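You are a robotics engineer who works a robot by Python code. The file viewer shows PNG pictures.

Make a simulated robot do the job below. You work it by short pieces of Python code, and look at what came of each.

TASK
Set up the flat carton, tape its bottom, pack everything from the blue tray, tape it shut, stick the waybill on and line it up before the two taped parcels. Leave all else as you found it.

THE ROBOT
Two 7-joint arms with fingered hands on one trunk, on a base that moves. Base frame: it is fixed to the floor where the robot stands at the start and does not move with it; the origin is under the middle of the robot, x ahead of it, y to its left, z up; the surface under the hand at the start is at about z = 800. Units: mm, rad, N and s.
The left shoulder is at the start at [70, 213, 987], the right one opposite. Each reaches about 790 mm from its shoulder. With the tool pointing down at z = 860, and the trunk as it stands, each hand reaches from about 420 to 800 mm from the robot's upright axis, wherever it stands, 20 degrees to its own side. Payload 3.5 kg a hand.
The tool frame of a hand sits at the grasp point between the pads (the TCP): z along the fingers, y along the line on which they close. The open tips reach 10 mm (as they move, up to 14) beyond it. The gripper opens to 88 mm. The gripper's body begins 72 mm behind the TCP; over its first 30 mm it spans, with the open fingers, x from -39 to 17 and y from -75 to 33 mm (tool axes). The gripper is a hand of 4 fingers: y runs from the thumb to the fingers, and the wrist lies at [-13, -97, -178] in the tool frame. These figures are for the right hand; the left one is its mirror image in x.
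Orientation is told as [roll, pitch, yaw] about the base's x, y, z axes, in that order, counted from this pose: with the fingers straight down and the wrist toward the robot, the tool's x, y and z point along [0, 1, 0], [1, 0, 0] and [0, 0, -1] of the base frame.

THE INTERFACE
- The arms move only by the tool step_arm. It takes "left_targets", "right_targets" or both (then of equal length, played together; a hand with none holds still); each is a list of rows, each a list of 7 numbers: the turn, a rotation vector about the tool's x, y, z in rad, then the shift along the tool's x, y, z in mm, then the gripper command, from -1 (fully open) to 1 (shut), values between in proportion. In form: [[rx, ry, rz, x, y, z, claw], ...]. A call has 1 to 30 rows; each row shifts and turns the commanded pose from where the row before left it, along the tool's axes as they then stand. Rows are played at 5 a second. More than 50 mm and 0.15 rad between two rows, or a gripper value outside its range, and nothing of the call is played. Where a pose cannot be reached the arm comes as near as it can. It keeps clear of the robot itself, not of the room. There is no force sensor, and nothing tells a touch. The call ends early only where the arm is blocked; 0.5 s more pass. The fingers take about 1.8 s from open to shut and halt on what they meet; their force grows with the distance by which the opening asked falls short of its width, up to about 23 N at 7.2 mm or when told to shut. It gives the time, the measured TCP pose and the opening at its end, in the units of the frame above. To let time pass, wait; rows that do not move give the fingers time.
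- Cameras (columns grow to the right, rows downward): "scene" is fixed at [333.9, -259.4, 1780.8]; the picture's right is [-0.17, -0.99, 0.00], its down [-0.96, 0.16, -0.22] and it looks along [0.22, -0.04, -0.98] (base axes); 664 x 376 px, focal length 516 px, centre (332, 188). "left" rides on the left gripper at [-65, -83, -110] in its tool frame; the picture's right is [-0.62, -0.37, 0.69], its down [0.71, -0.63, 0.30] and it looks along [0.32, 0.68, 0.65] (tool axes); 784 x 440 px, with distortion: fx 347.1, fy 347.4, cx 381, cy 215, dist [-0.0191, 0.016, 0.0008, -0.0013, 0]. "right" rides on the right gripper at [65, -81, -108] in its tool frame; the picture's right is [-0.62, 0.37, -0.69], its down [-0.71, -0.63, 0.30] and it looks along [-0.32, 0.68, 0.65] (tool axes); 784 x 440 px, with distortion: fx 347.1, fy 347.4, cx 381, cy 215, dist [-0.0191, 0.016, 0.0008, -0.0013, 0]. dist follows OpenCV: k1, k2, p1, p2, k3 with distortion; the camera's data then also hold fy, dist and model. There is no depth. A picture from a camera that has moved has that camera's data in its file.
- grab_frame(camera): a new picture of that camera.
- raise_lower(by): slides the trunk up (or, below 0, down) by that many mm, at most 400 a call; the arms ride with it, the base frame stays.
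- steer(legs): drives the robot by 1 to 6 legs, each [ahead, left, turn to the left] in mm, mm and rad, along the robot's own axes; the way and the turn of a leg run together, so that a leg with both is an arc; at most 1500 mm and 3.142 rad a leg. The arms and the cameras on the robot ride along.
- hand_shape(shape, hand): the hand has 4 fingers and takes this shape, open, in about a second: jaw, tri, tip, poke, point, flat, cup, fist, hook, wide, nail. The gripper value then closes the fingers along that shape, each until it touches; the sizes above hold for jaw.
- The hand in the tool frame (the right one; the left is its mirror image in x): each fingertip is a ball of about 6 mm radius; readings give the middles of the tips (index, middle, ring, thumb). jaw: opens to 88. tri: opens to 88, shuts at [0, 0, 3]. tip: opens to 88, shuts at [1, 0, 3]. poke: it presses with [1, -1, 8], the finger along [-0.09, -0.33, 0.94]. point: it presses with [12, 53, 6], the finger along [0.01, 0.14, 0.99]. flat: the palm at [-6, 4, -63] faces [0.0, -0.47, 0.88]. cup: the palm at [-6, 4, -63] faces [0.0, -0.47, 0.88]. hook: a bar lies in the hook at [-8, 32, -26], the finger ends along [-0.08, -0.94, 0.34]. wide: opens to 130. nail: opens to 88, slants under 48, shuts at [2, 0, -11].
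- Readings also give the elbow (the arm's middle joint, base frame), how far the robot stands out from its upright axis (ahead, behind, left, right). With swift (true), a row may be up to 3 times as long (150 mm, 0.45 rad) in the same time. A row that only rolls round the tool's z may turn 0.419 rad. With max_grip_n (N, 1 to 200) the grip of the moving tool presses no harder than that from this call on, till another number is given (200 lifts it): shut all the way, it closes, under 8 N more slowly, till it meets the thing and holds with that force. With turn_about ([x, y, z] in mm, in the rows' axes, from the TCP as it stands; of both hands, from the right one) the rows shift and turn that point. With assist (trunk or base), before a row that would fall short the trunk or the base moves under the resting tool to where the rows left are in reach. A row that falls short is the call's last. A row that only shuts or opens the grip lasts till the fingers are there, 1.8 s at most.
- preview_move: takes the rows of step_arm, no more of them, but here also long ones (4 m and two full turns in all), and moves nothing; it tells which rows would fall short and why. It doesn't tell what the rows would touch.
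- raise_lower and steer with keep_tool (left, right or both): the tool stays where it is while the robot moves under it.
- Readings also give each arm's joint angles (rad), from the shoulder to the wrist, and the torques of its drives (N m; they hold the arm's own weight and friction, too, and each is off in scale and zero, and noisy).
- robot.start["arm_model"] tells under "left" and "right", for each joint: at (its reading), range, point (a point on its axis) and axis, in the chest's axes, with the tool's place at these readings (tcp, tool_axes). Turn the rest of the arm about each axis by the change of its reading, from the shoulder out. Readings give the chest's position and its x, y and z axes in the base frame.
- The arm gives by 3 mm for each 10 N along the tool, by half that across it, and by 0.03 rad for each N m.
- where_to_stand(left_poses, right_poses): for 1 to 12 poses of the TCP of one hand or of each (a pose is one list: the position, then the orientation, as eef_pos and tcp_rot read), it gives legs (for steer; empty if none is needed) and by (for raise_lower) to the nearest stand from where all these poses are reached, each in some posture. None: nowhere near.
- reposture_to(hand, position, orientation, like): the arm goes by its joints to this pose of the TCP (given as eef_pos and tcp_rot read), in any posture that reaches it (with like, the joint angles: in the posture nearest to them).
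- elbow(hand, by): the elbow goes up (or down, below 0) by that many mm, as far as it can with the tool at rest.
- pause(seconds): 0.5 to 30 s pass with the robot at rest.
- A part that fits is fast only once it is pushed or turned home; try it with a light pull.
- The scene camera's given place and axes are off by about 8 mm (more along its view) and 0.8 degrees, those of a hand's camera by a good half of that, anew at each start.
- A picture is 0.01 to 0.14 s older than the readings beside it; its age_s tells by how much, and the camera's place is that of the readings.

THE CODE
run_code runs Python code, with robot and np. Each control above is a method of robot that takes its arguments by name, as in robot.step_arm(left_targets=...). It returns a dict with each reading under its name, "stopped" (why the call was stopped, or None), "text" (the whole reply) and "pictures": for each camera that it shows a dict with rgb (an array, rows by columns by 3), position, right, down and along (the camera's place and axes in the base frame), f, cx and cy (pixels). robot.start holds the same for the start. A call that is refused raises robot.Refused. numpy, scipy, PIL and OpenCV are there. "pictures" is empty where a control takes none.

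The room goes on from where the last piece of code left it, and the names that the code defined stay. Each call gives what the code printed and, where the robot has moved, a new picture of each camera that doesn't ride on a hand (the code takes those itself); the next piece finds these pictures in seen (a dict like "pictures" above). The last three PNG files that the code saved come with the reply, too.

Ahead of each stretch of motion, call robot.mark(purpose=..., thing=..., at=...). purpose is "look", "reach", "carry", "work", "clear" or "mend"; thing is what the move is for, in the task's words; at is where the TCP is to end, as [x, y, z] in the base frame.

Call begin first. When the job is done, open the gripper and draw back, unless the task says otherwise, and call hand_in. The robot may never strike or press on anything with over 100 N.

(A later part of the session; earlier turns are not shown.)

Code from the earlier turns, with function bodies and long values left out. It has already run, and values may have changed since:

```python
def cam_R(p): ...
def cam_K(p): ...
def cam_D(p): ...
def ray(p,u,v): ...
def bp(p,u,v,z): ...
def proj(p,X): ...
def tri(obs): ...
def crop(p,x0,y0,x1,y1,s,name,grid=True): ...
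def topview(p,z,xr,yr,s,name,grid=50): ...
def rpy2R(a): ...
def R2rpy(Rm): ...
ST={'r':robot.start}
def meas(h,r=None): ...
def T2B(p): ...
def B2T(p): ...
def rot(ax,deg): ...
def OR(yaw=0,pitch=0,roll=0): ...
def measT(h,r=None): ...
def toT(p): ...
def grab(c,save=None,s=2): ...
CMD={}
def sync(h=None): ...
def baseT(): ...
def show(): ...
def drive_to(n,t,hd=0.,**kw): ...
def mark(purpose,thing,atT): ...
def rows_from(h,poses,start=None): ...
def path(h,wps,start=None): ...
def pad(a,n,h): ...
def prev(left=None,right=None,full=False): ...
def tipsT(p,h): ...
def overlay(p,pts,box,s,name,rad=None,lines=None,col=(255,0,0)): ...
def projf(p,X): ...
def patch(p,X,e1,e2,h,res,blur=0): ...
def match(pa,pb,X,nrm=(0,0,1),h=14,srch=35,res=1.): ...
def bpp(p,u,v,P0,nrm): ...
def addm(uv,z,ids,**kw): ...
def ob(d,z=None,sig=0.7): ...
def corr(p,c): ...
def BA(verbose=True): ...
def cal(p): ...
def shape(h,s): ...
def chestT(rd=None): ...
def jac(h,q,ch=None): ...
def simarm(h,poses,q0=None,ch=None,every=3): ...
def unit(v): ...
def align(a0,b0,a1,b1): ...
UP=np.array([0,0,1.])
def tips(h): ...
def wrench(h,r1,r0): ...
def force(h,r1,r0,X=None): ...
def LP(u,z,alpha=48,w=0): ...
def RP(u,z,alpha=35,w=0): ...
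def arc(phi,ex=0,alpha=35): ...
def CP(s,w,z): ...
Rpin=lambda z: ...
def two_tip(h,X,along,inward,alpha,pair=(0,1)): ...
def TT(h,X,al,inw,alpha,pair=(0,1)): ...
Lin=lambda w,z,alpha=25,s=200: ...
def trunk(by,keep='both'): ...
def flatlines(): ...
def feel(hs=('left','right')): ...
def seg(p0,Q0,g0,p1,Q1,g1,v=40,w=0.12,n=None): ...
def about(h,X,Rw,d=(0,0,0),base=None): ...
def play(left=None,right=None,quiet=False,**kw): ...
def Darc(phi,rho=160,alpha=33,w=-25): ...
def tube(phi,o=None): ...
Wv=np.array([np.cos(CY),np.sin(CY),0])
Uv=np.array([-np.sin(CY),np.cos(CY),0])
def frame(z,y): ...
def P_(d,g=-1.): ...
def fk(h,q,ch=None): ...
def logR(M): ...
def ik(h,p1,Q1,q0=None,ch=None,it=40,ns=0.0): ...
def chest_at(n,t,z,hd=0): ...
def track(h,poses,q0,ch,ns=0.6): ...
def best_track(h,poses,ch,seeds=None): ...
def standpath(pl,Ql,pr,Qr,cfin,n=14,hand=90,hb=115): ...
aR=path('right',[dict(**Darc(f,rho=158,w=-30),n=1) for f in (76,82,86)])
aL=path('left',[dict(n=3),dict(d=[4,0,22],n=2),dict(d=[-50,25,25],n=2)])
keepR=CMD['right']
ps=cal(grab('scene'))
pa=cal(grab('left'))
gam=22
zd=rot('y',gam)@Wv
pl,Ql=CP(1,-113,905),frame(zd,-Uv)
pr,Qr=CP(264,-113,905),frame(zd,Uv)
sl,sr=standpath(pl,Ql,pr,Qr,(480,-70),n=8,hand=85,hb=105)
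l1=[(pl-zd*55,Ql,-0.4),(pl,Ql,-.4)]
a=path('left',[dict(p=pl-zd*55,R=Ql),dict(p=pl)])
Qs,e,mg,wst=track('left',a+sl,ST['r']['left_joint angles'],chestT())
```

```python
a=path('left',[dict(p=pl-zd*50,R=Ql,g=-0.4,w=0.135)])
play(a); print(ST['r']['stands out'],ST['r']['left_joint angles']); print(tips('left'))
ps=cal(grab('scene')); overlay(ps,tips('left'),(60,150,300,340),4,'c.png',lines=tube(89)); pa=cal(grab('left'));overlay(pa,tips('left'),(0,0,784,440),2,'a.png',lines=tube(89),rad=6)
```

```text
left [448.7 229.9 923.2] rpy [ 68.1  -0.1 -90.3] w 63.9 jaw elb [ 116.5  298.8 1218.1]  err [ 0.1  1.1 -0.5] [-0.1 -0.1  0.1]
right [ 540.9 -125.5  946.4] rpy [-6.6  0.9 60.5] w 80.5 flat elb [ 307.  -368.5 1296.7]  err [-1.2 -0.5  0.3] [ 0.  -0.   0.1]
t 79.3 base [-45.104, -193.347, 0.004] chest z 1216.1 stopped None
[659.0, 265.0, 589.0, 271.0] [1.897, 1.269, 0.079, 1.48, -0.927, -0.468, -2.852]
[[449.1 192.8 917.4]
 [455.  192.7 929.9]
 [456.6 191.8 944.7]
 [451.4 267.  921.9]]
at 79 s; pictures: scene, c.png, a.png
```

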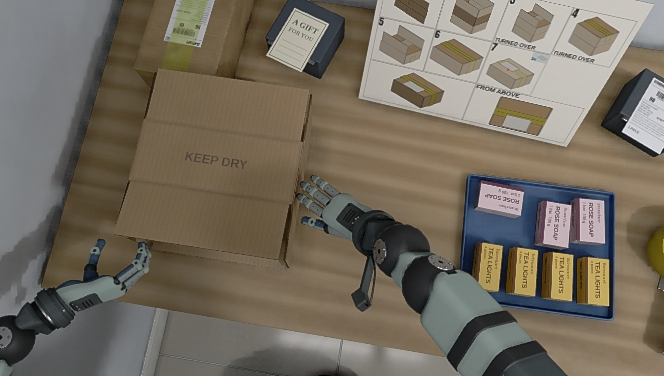

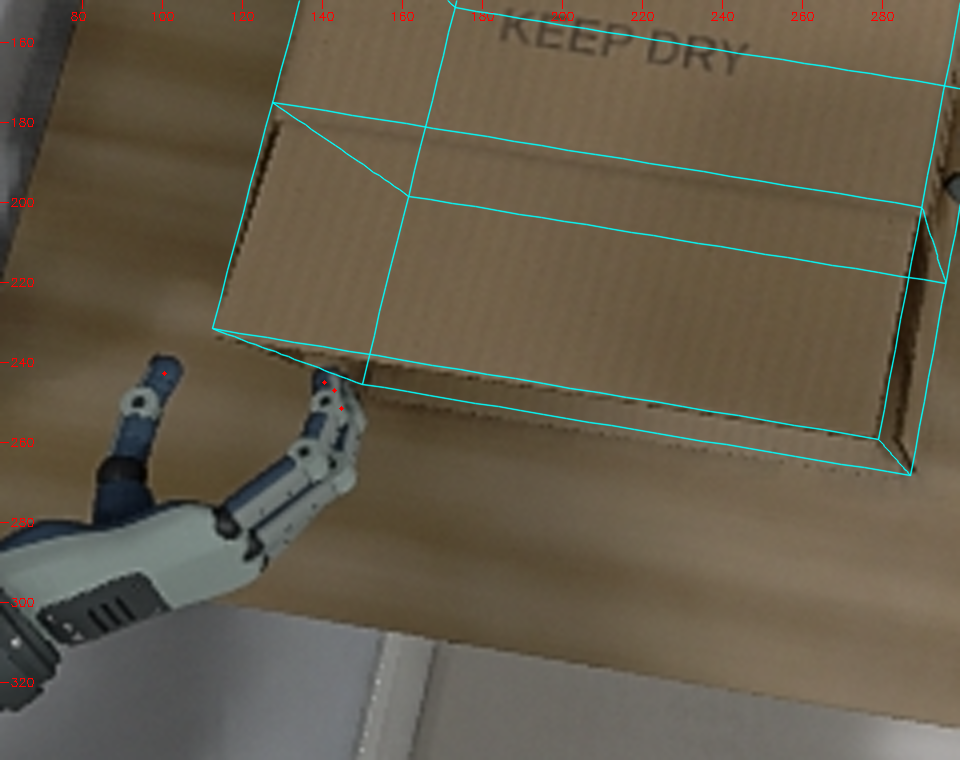

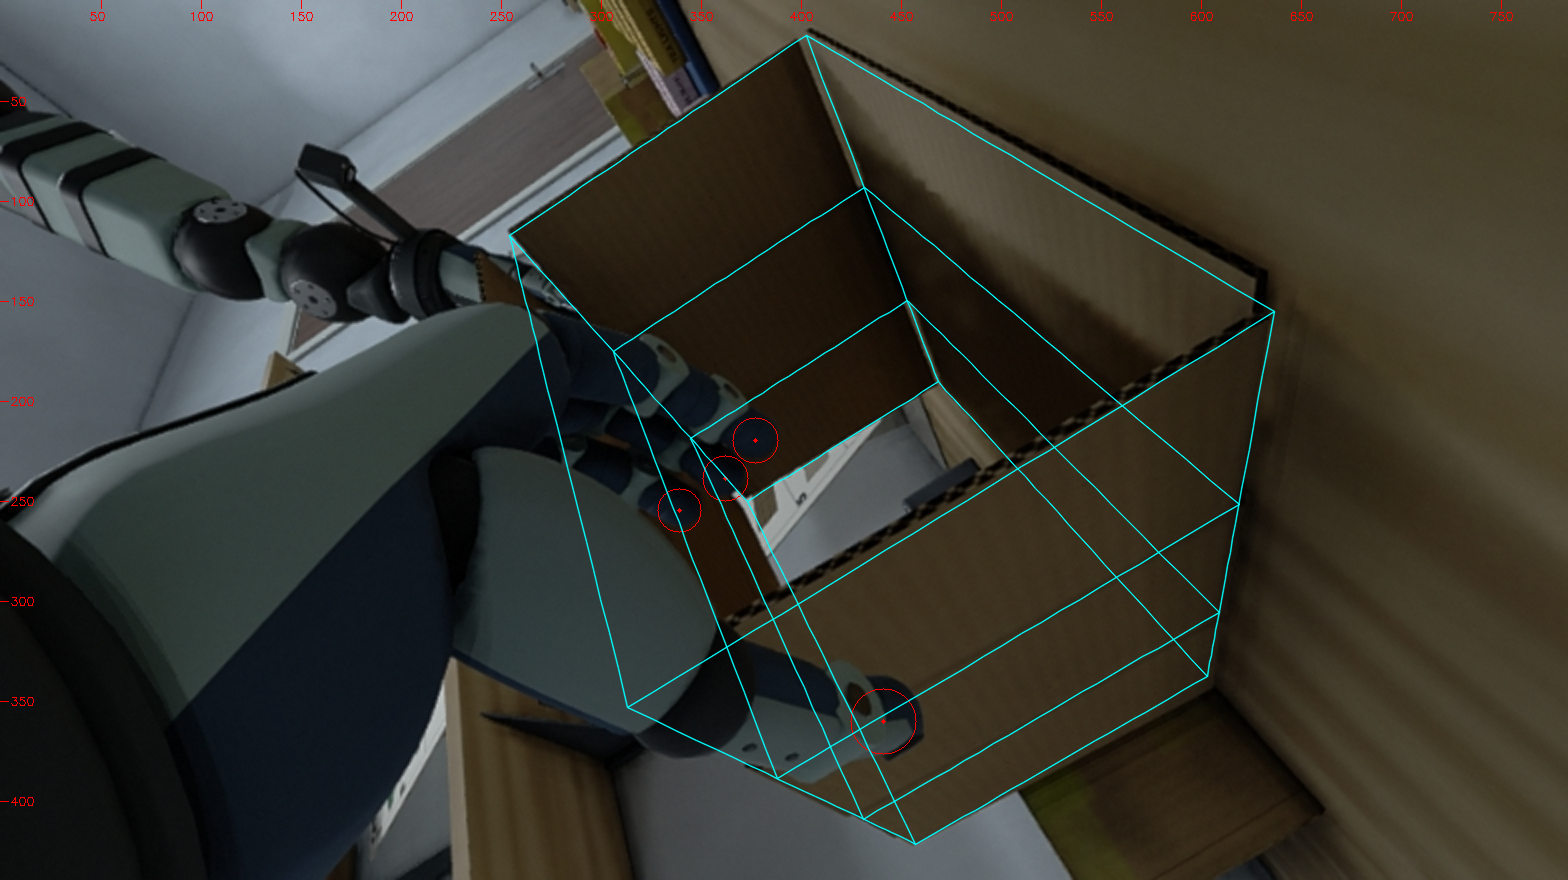

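```python
pl=CP(4.5,-112,905)
play(path('left',[dict(p=pl,v=20),dict(g=1.,n=1)]),max_grip_n=15); print(tips('left'))
pa=cal(grab('left'));overlay(pa,tips('left'),(0,0,784,440),1,'a.png',lines=tube(89),rad=6)
# preview the right hand's regrip and the turn
pr=CP(264,-112,905)
sl,sr=standpath(pl,Ql,pr,Qr,(480,-70),n=8,hand=85,hb=105)
r1=[(CMD['right'][0]+[-40,-60,0],CMD['right'][1],-1.),(pr-zd*55+[0,-25,0],Qr,-1.),(pr,Qr,-1.)]
r=prev([(*CMD['left'],1.)]*3+sl,r1+sr,full=True)
```

```text
left [496.8 226.1 907.1] rpy [ 68.   -0.  -90.1] w 0.0 jaw elb [ 157.3  278.1 1187.8]  err [0.8 1.  2.1] [0.  0.  0.2]
right [ 540.8 -125.3  946.6] rpy [-6.8  0.9 60.4] w 0.0 flat elb [ 306.3 -366.9 1295. ]  err [-1.3 -0.3  0.5] [-0.1 -0.1  0. ]
t 83.9 base [-45.137, -193.253, 0.004] chest z 1216.1 stopped None
[[498.6 224.1 904.5]
 [503.1 223.1 914. ]
 [504.9 222.9 928.6]
 [499.  235.  906.4]]
every row is in reach
left fingertips at the last pose, as now bent (base frame): [[470.0, -100.0, 1072.0], [480.0, -105.0, 1069.0], [493.0, -109.0, 1068.0], [476.0, -91.0, 1073.0]]
right fingertips at the last pose, as now bent (base frame): [[410.0, -268.0, 1094.0], [429.0, -266.0, 1085.0], [444.0, -279.0, 1083.0], [382.0, -294.0, 1119.0]]
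at 84 s; pictures: scene, a.png
```

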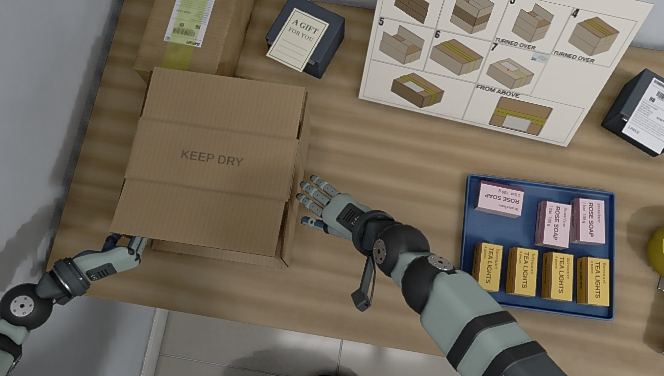

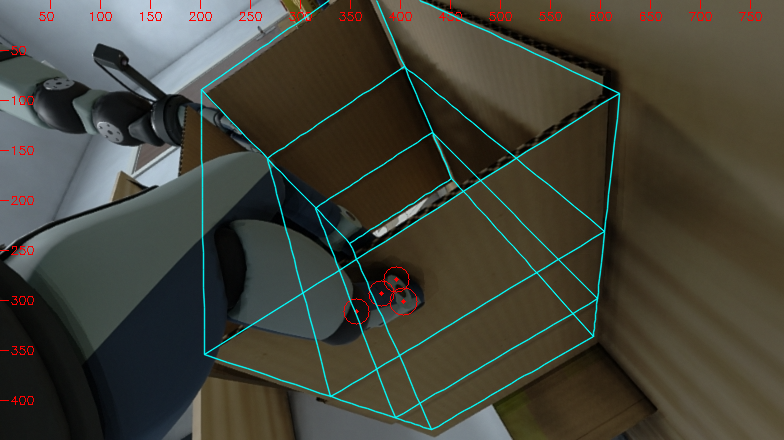

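```python
mark('reach','short flap of the carton',pr)
play(right=path('right',[dict(d=[-45,-35,0],n=2)]),quiet=True); shape('right','jaw')
a=path('right',[dict(p=pr-zd*75+[0,-45,10],R=frame(rot('y',45)@Wv,Uv),g=-0.6,w=0.135),dict(p=pr-zd*52,R=Qr,g=-0.4,w=0.135)])
r=prev(right=a); 
ps=cal(grab('scene')); overlay(ps,None,(60,50,400,320),3,'c.png',lines=tube(90))
print(a[3][0]+a[3][1]@[5,55,3],a[5][0]+a[5][1]@[5,55,3],len(a))
```

```text
right jaw [[4.9, 51.9, 1.8], [-8.8, 52.4, 2.9], [-23.7, 53.9, -1.1], [10.2, -43.2, 3.1]] 82.5
every row is in reach
right fingertips at the last pose, as now bent (base frame): [[428.0, -131.0, 918.0], [434.0, -131.0, 930.0], [436.0, -130.0, 945.0], [395.0, -219.0, 913.0]]
[465.4 -59.3 941.3] [437.7 -35.5 939. ] 10
at 86 s; pictures: scene, c.png
```

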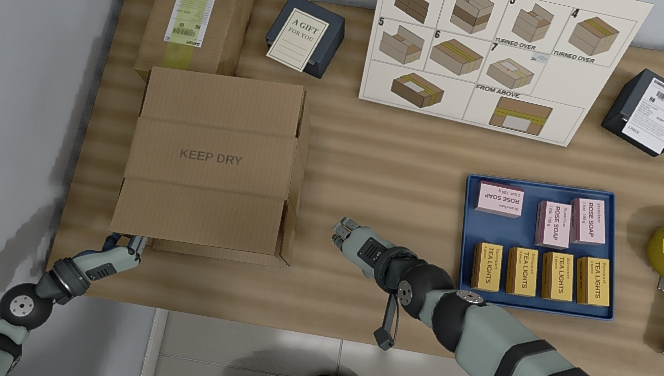

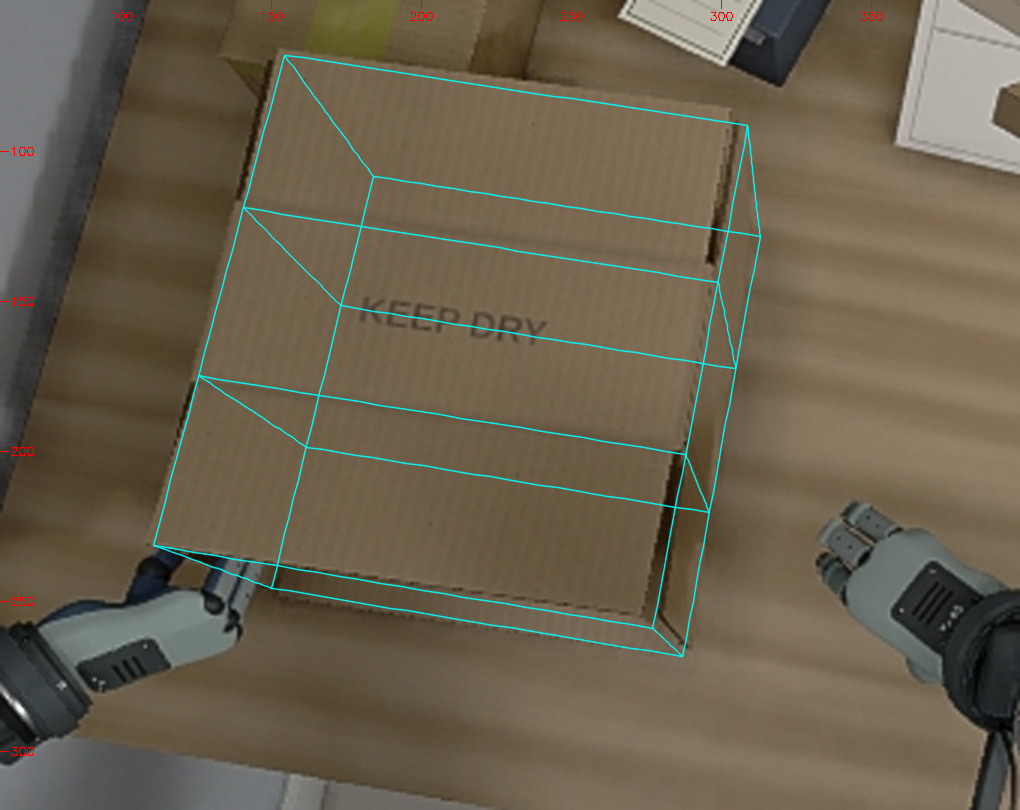

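```python
play(right=a); print(tips('right'))
pb=cal(grab('right'));overlay(pb,tips('right'),(0,0,784,440),2,'b.png',lines=tube(90),rad=6)
ps=cal(grab('scene')); overlay(ps,tips('right'),(200,170,400,340),5,'c.png',lines=tube(90))
```

```text
left [497.4 226.2 907.3] rpy [ 68.1  -0.1 -90.1] w 0.0 jaw elb [ 160.   277.1 1189.8]  err [1.4 1.1 2.3] [-0.1 -0.1  0.2]
right [445.7 -34.7 923.2] rpy [-68.1   0.   89.5] w 62.9 jaw elb [ 292.5 -288.9 1254.7]  err [-0.7 -0.5 -1.3] [ 0.  -0.1 -0.1]
t 88.8 base [-45.137, -193.253, 0.004] chest z 1218.9 stopped None
[[448.4  -0.  917. ]
 [451.9   0.5 930.5]
 [454.1   3.5 944. ]
 [448.6 -67.  922.6]]
at 89 s; pictures: scene, b.png, c.png
```

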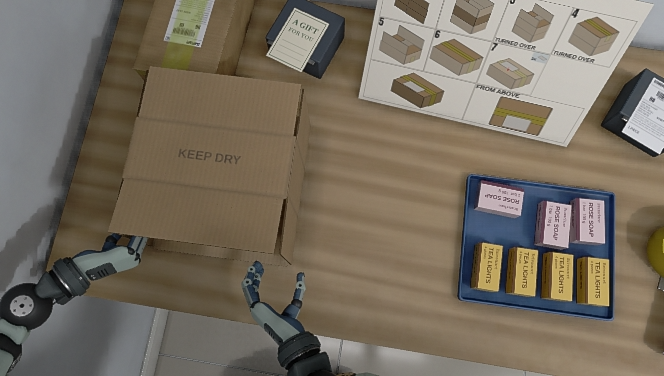

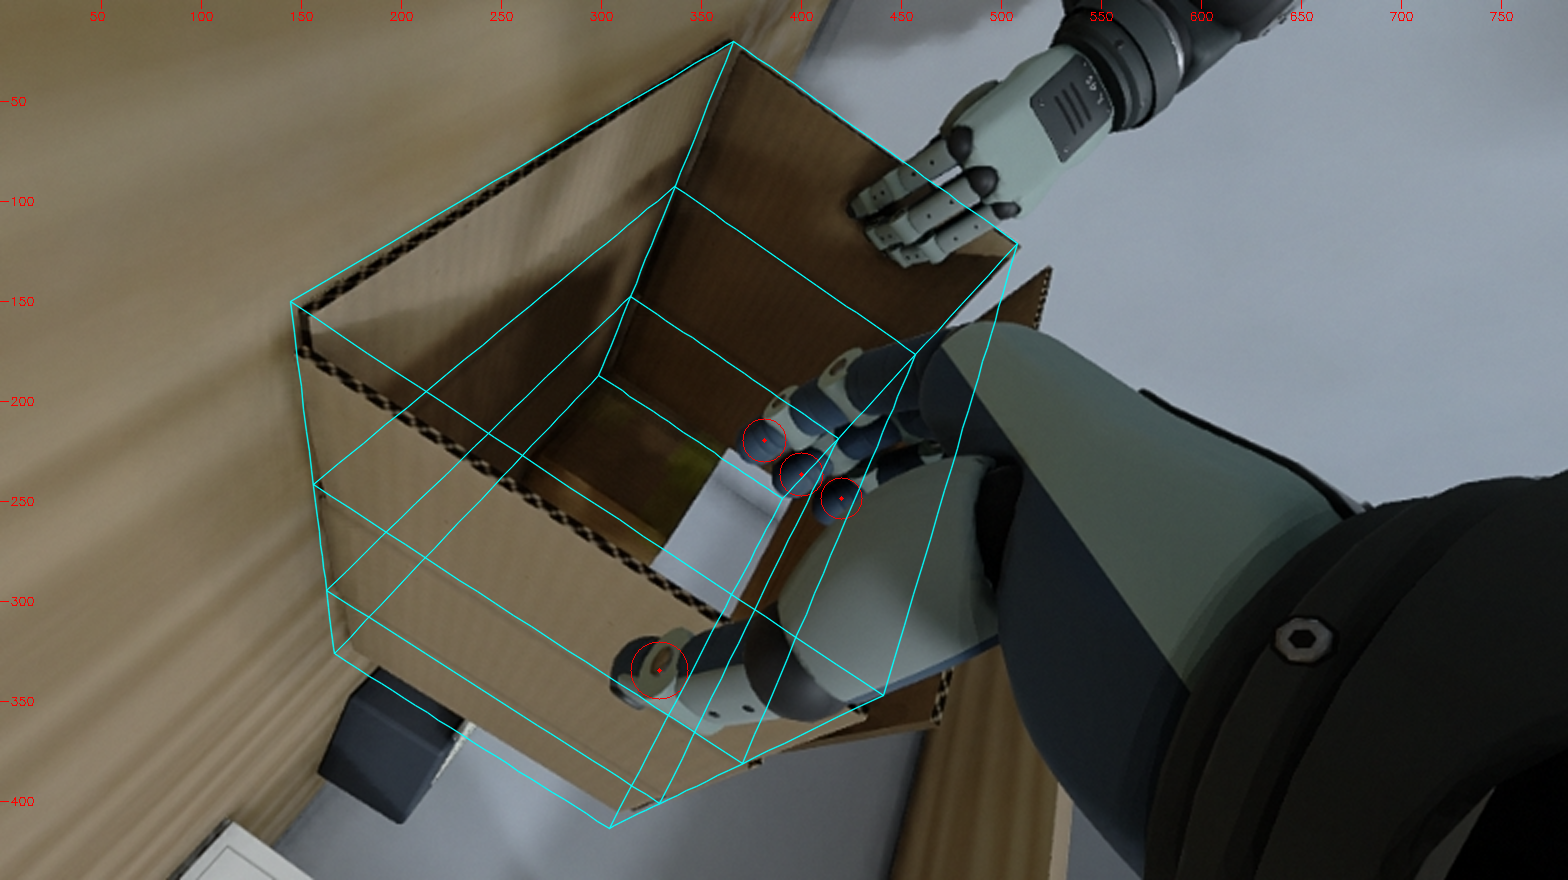

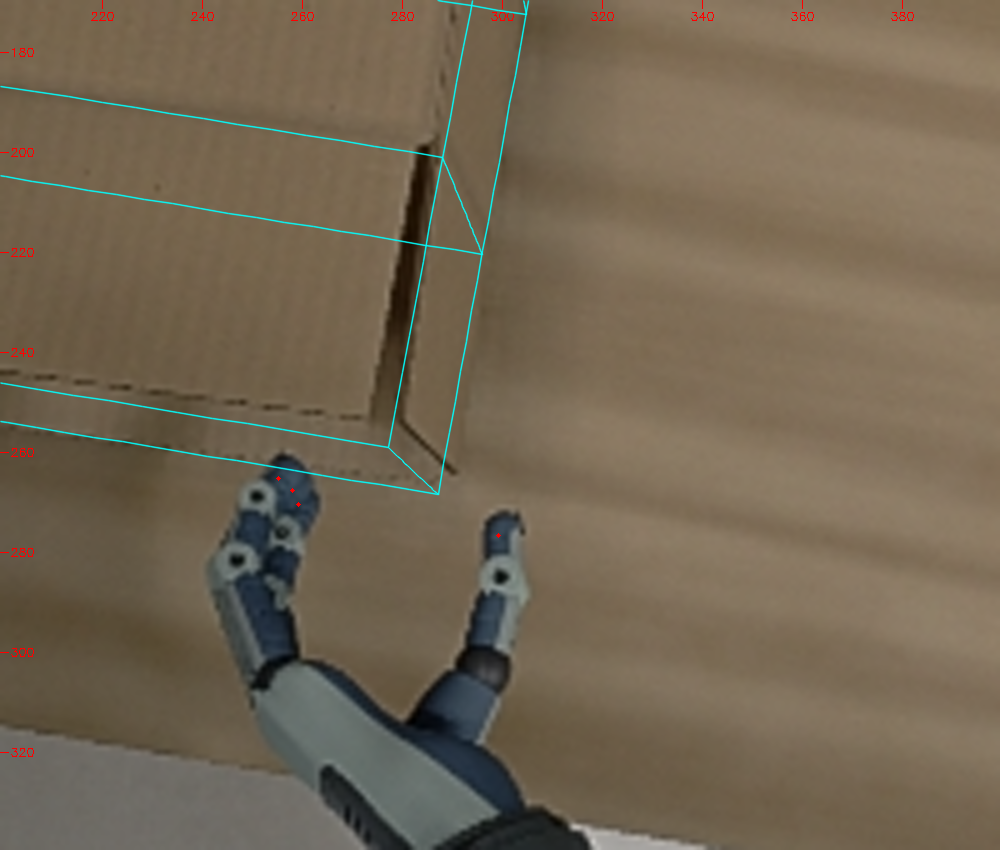

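```python
pr=np.array([501,-34.,905])
play(right=path('right',[dict(p=pr,v=20),dict(g=1.,n=1)]),max_grip_n=15); print(tips('right'))
pl=CMD['left'][0].copy()
def standpath2(n,cfin,hand=85,hb=105):
    c0=(pl+pr)/2; outl=[];outr=[]; half=np.array([0,130.5,0])
    for i in range(1,n+1):
        s=i/n; a=s; t=np.radians(90*a); Rw=rot('y',hand*a)
        c=c0+(np.array([cfin[0],cfin[1],0])-c0*[1,1,0])*a; c[2]=800+252*np.sin(t)+hb*np.cos(t)+16
        k=min(1,3*s)
        outl.append((c+(pl-c0)*(1-k)+half*k,Rw@Ql,1.));outr.append((c+(pr-c0)*(1-k)-half*k,Rw@Qr,1.))
    return outl,outr
sl,sr=standpath2(18,(485,-80))
r=prev(sl,sr,full=True)
ps=cal(grab('scene')); overlay(ps,None,(60,50,400,320),3,'c.png',lines=tube(90))
```

```text
left [497.4 225.8 907.5] rpy [ 68.   -0.1 -90.3] w 0.0 jaw elb [ 159.3  280.8 1188.3]  err [1.4 0.7 2.5] [-0.1  0.   0.1]
right [501.9 -35.1 903.3] rpy [-68.    0.1  89.7] w 0.0 jaw elb [ 304.2 -308.1 1218.4]  err [ 0.9 -1.1 -1.7] [-0.1 -0.  -0. ]
t 92.5 base [-45.137, -193.253, 0.004] chest z 1212.1 stopped None
[[503.7 -30.8 897.2]
 [507.8 -29.1 910.6]
 [511.  -30.2 924.1]
 [504.3 -43.4 902. ]]
every row is in reach
left fingertips at the last pose, as now bent (base frame): [[468.0, -109.0, 1068.0], [481.0, -114.0, 1065.0], [495.0, -119.0, 1063.0], [475.0, -101.0, 1067.0]]
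right fingertips at the last pose, as now bent (base frame): [[384.0, -352.0, 1064.0], [398.0, -355.0, 1061.0], [411.0, -361.0, 1059.0], [385.0, -366.0, 1064.0]]
at 93 s; pictures: scene, c.png
```

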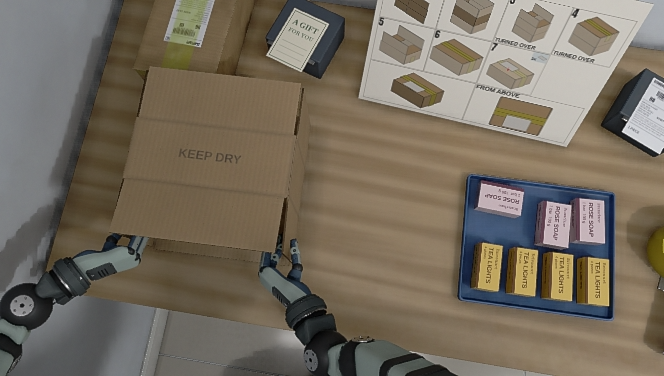

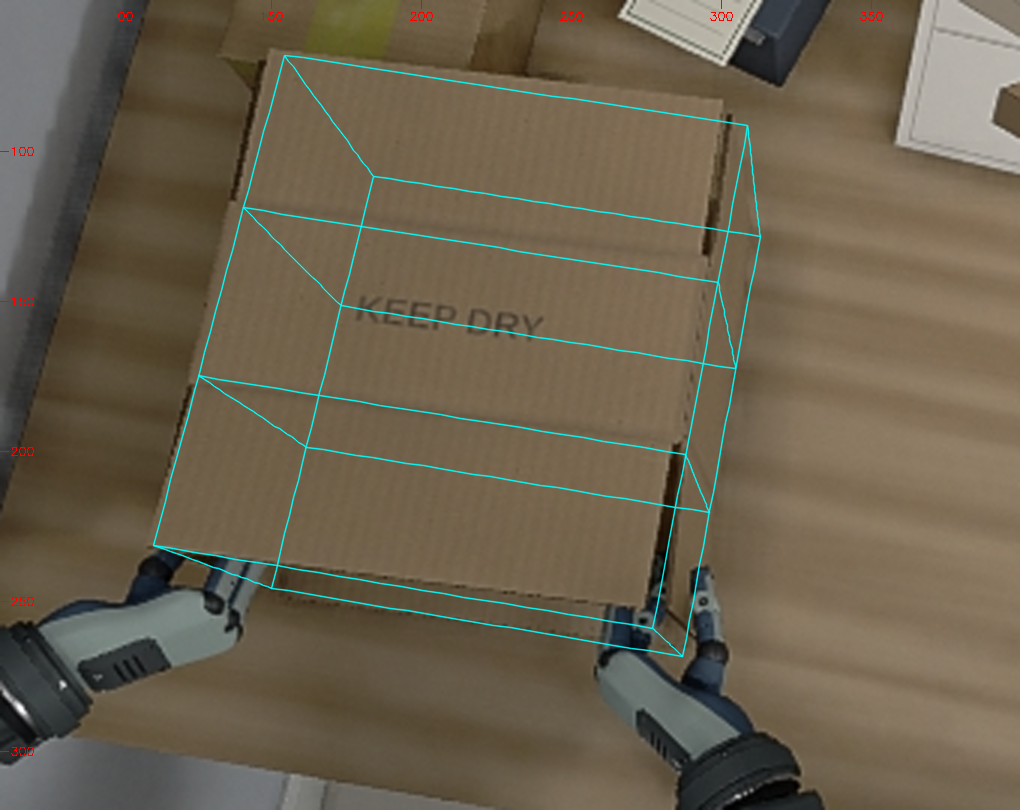

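```python
def adj(s): return [(p+[-18*min(1,(i+1)/2)*(1-(i+1)/18),0,0],Q,g) for i,(p,Q,g) in enumerate(s)]
sl,sr=map(adj,standpath2(18,(485,-80)))
mark('carry','carton',sr[-1][0])
play(sl[:9],sr[:9])
ps=cal(grab('scene')); pb=cal(grab('right','b.png',1))
```

```text
left [ 483.3  140.4 1070.9] rpy [ 25.4  -0.3 -90.5] w 0.0 jaw elb [ 157.3  229.  1377.6]  err [0.5 2.1 2.5] [-0.1  0.1 -0.2]
right [ 481.7 -122.4 1067.9] rpy [-25.6   0.2  89.8] w 0.0 jaw elb [ 283.8 -456.5 1350.8]  err [-1.   0.3 -0.5] [ 0.1 -0.1  0.1]
t 95.0 base [-45.137, -193.253, 0.004] chest z 1215.5 stopped None
at 95 s; pictures: scene, b.png
```

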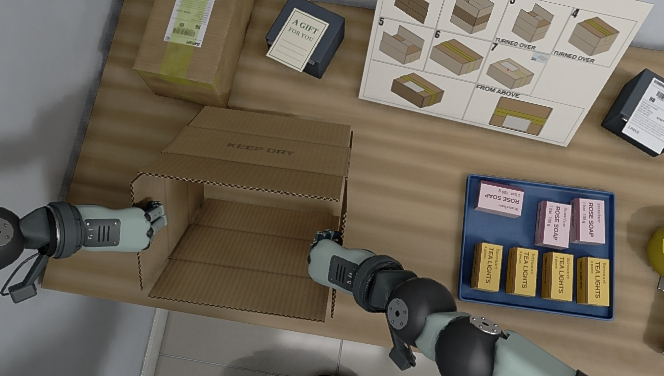

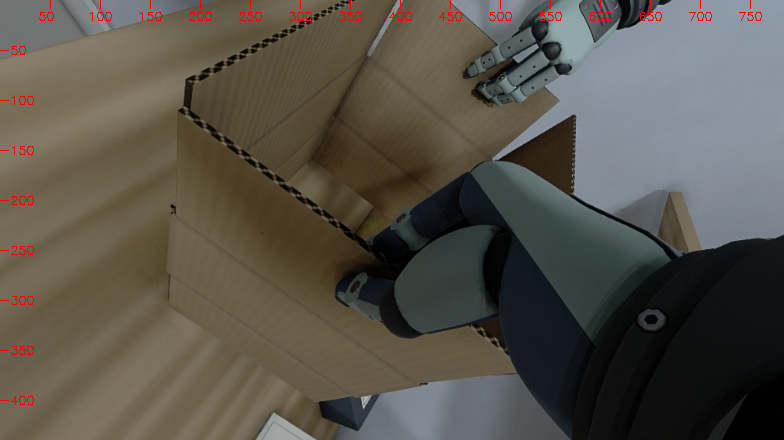

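```python
play(sl[9:],sr[9:])
ps=cal(grab('scene')); pb=cal(grab('right')); pa=cal(grab('left'))
LA,LB,HB,FL=263,177,97,90
def box(c,yaw,z0,shear=0,zs=None,a=LA,b=LB):
    ea=rot('z',yaw)@[0,1,0]; eb=rot('z',yaw+shear)@[1,0,0]; c=np.array([c[0],c[1],0.])
    K=[c+ea*a/2*i+eb*b/2*j for i,j in ((1,1),(1,-1),(-1,-1),(-1,1))]
    zs=zs or [0,FL,FL+HB,2*FL+HB]
    return [[k+UP*(z0+z) for k in K+K[:1]] for z in zs]+[[k+UP*(z0+zs[0]),k+UP*(z0+zs[-1])] for k in K]
B=box((469,-80),0,816)
overlay(ps,None,(160,120,480,376),4,'c.png',lines=B);overlay(pb,None,(0,0,784,440),1,'b.png',lines=B);overlay(pa,None,(0,0,784,440),1,'a.png',lines=B)
```

```text
left [ 485.7   52.6 1068.1] rpy [-16.9  -0.5 -90.2] w 0.0 jaw elb [ 260.8  155.9 1327. ]  err [0.7 2.1 0.1] [-0.1 -0.1 -0.2]
right [ 485.8 -210.2 1065.7] rpy [16.7  0.2 89.9] w 0.0 jaw elb [ 301.1 -443.1 1313.9]  err [ 0.8  0.3 -2.3] [ 0.1 -0.3 -0.1]
t 98.1 base [-45.137, -193.253, 0.004] chest z 1216.0 stopped None
at 98 s; pictures: scene, c.png, b.png, a.png
```

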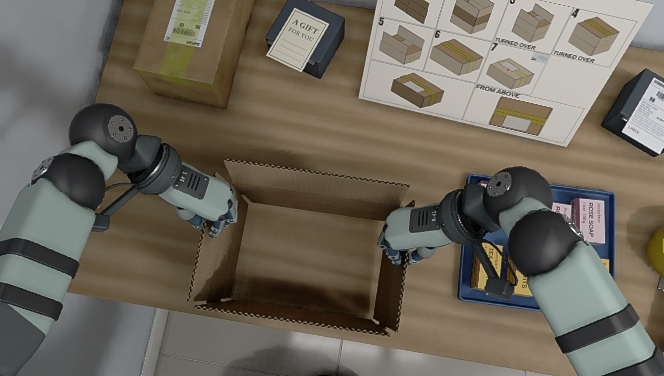

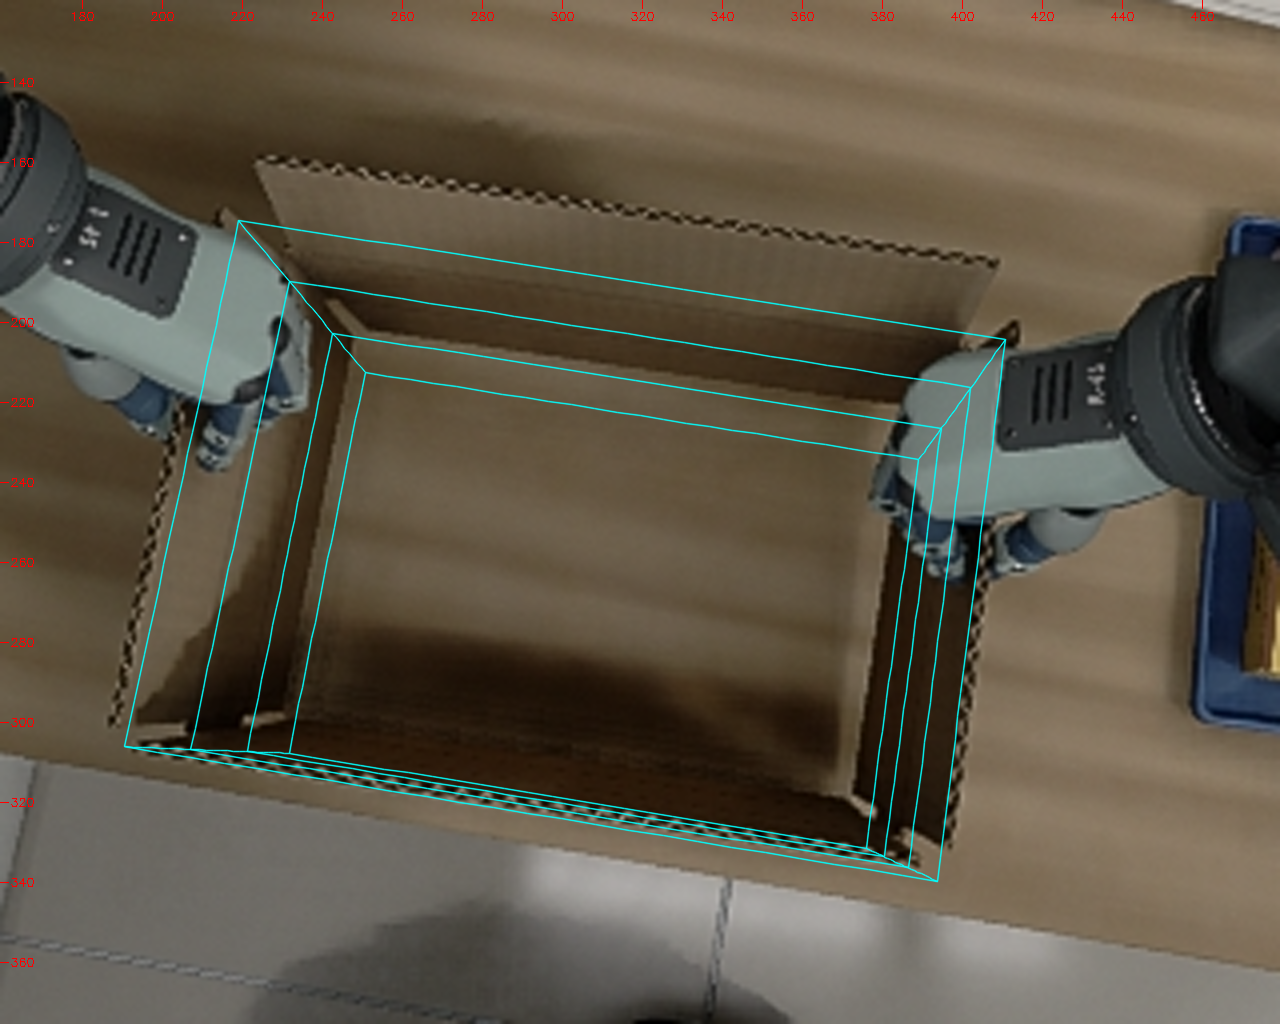

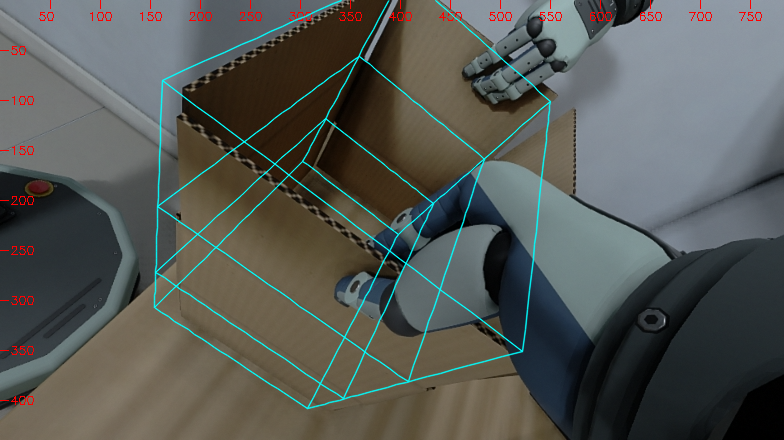

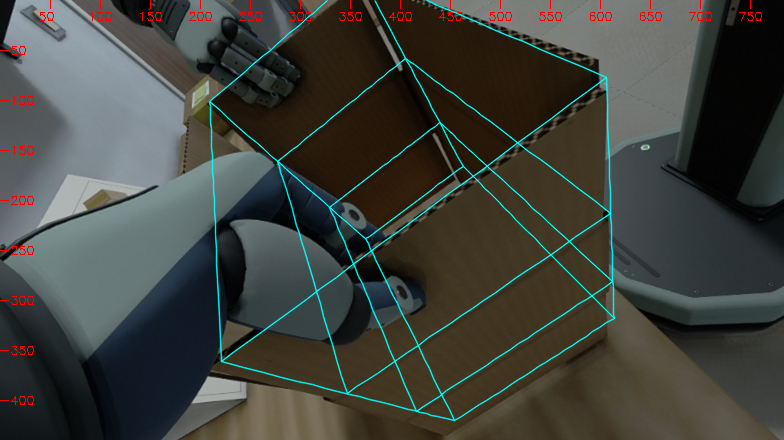

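```python
mark('carry','carton',[530,-210,1055])
pre={h:measT(h) for h in CMD}; old=dict(CMD)
drive_to(0,-195,0); show()
r0=dict(ST['r'])
cL,cR=CMD['left'][0],CMD['right'][0]
aL=path('left',[dict(p=[cL[0]+2,cL[1],1054],R=rot('y',4)@CMD['left'][1],n=4)]); aR=path('right',[dict(p=[cR[0]+2,cR[1],1054],R=rot('y',4)@CMD['right'][1],n=4)])
r=prev(aL,aR); play(aL,aR); feel()
ps=cal(grab('scene')); pb=cal(grab('right')); pa=cal(grab('left'))
B=box((520,-78),0,800)
overlay(ps,None,(160,100,480,356),4,'c.png',lines=B);overlay(pb,None,(0,0,784,440),1,'b.png',lines=B);overlay(pa,None,(0,0,784,440),1,'a.png',lines=B)
```

```text
left [ 533.2   49.3 1066.4] rpy [-16.8  -0.5 -90.4] w 0.0 jaw elb [ 307.9  150.6 1329.3]  err [0. 0. 0.] [0. 0. 0.]
right [ 533.3 -214.3 1065.1] rpy [16.8  0.2 89.6] w 0.0 jaw elb [ 346.9 -445.1 1313.3]  err [0. 0. 0.] [0. 0. 0.]
t 99.7 base [-4.588, -196.693, -0.004] chest z 1215.8 stopped None
every row is in reach
left fingertips at the last pose, as now bent (base frame): [[514.0, -127.0, 1055.0], [527.0, -132.0, 1050.0], [540.0, -138.0, 1049.0], [522.0, -119.0, 1053.0]]
right fingertips at the last pose, as now bent (base frame): [[430.0, -372.0, 1054.0], [442.0, -376.0, 1049.0], [456.0, -381.0, 1047.0], [430.0, -383.0, 1053.0]]
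left [ 534.    48.6 1054.5] rpy [-20.7  -0.3 -90.5] w 0.0 jaw elb [ 324.6  141.3 1309.2]  err [-1.1 -0.7  0.5] [ 0.1 -0.1 -0.1]
right [ 534.  -213.1 1054.5] rpy [20.7  0.3 89.7] w 0.0 jaw elb [ 352.1 -427.8 1296.3]  err [-1.3  1.2  0.5] [-0.1 -0.1  0.1]
t 100.9 base [-4.777, -196.759, -0.004] chest z 1215.5 stopped None
left F [-0.2  1.4  1.1] tips [ 528.3   47.5 1053.1] [ 542.4   47.4 1049.4] [ 555.8   46.1 1047.7] [ 533.3   57.6 1051.9]
right F [ 0.3 -1.4 -0.4] tips [ 529.4 -210.7 1052.6] [ 541.7 -210.1 1047.2] [ 556.3 -210.2 1046.2] [ 532.8 -221.3 1052.2]
at 101 s; pictures: scene, c.png, b.png, a.png
```

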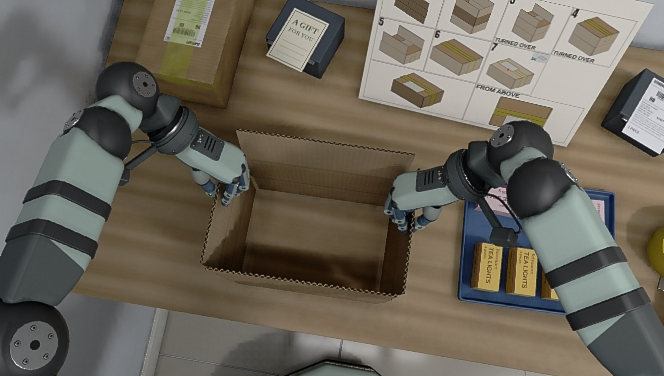

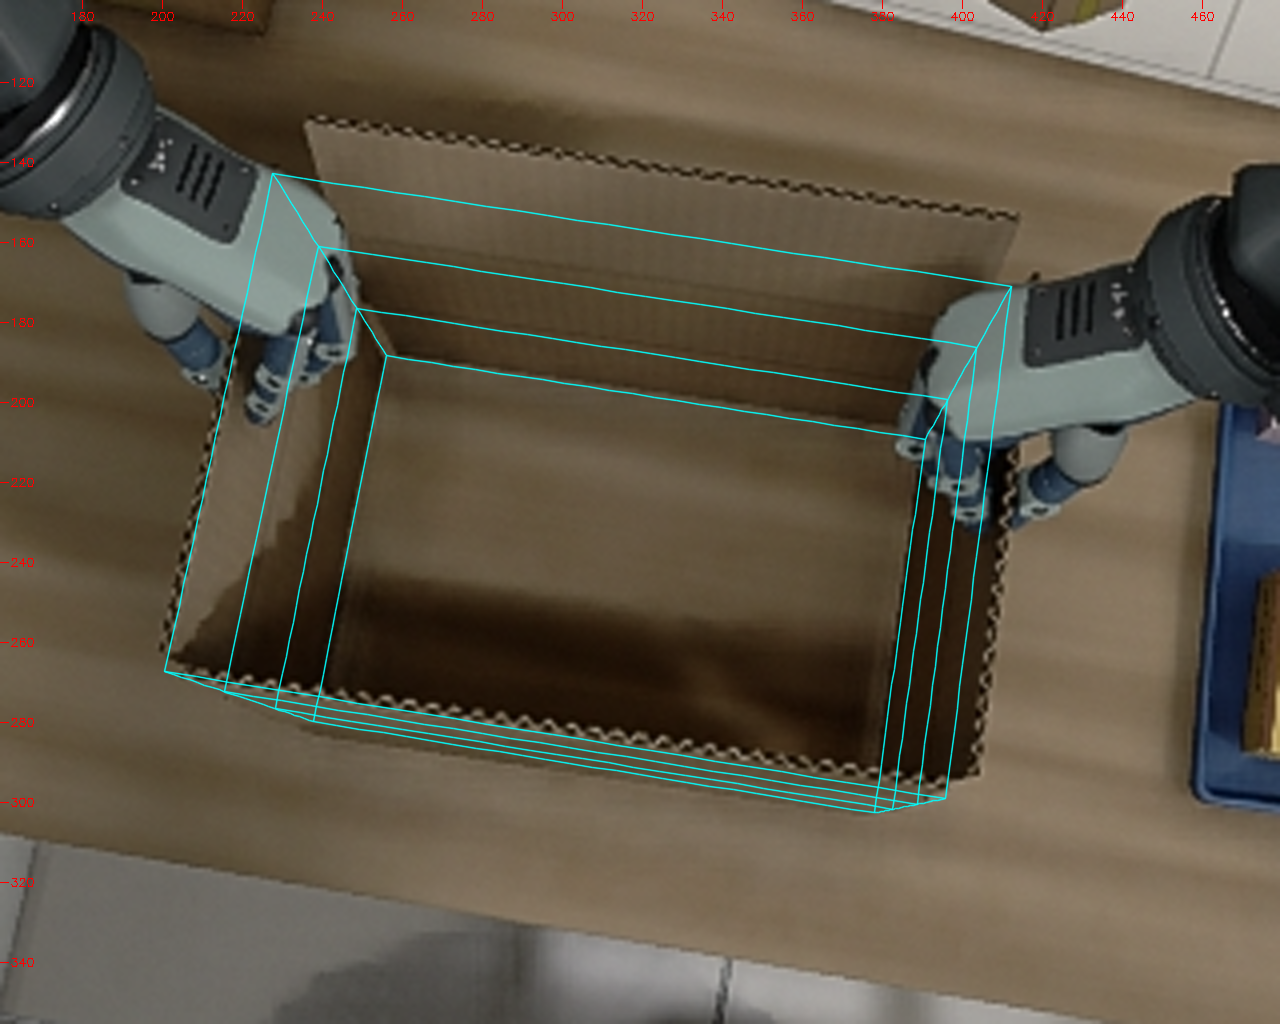

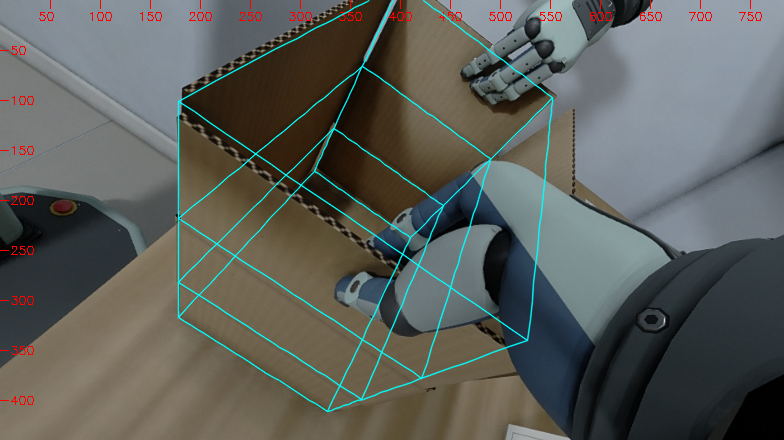

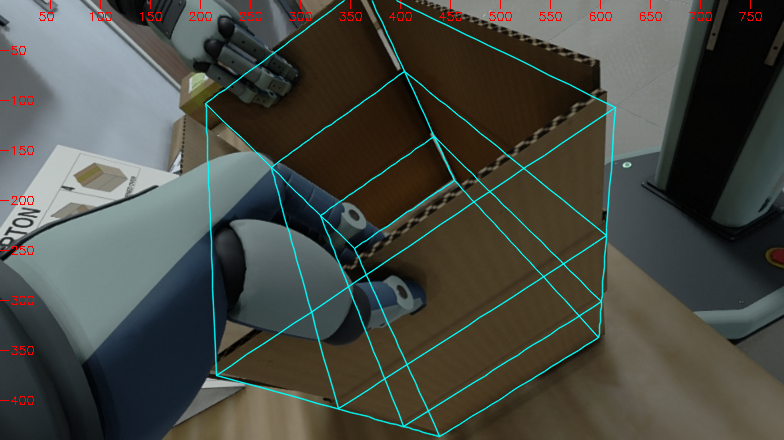

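```python
print(ps['id'],pb['id'],pa['id'])
crop(pb,150,60,620,440,3,'b.png'); crop(pa,160,0,640,440,3,'a.png')
```

```text
70 71 72
at 101 s; pictures: b.png, a.png
```

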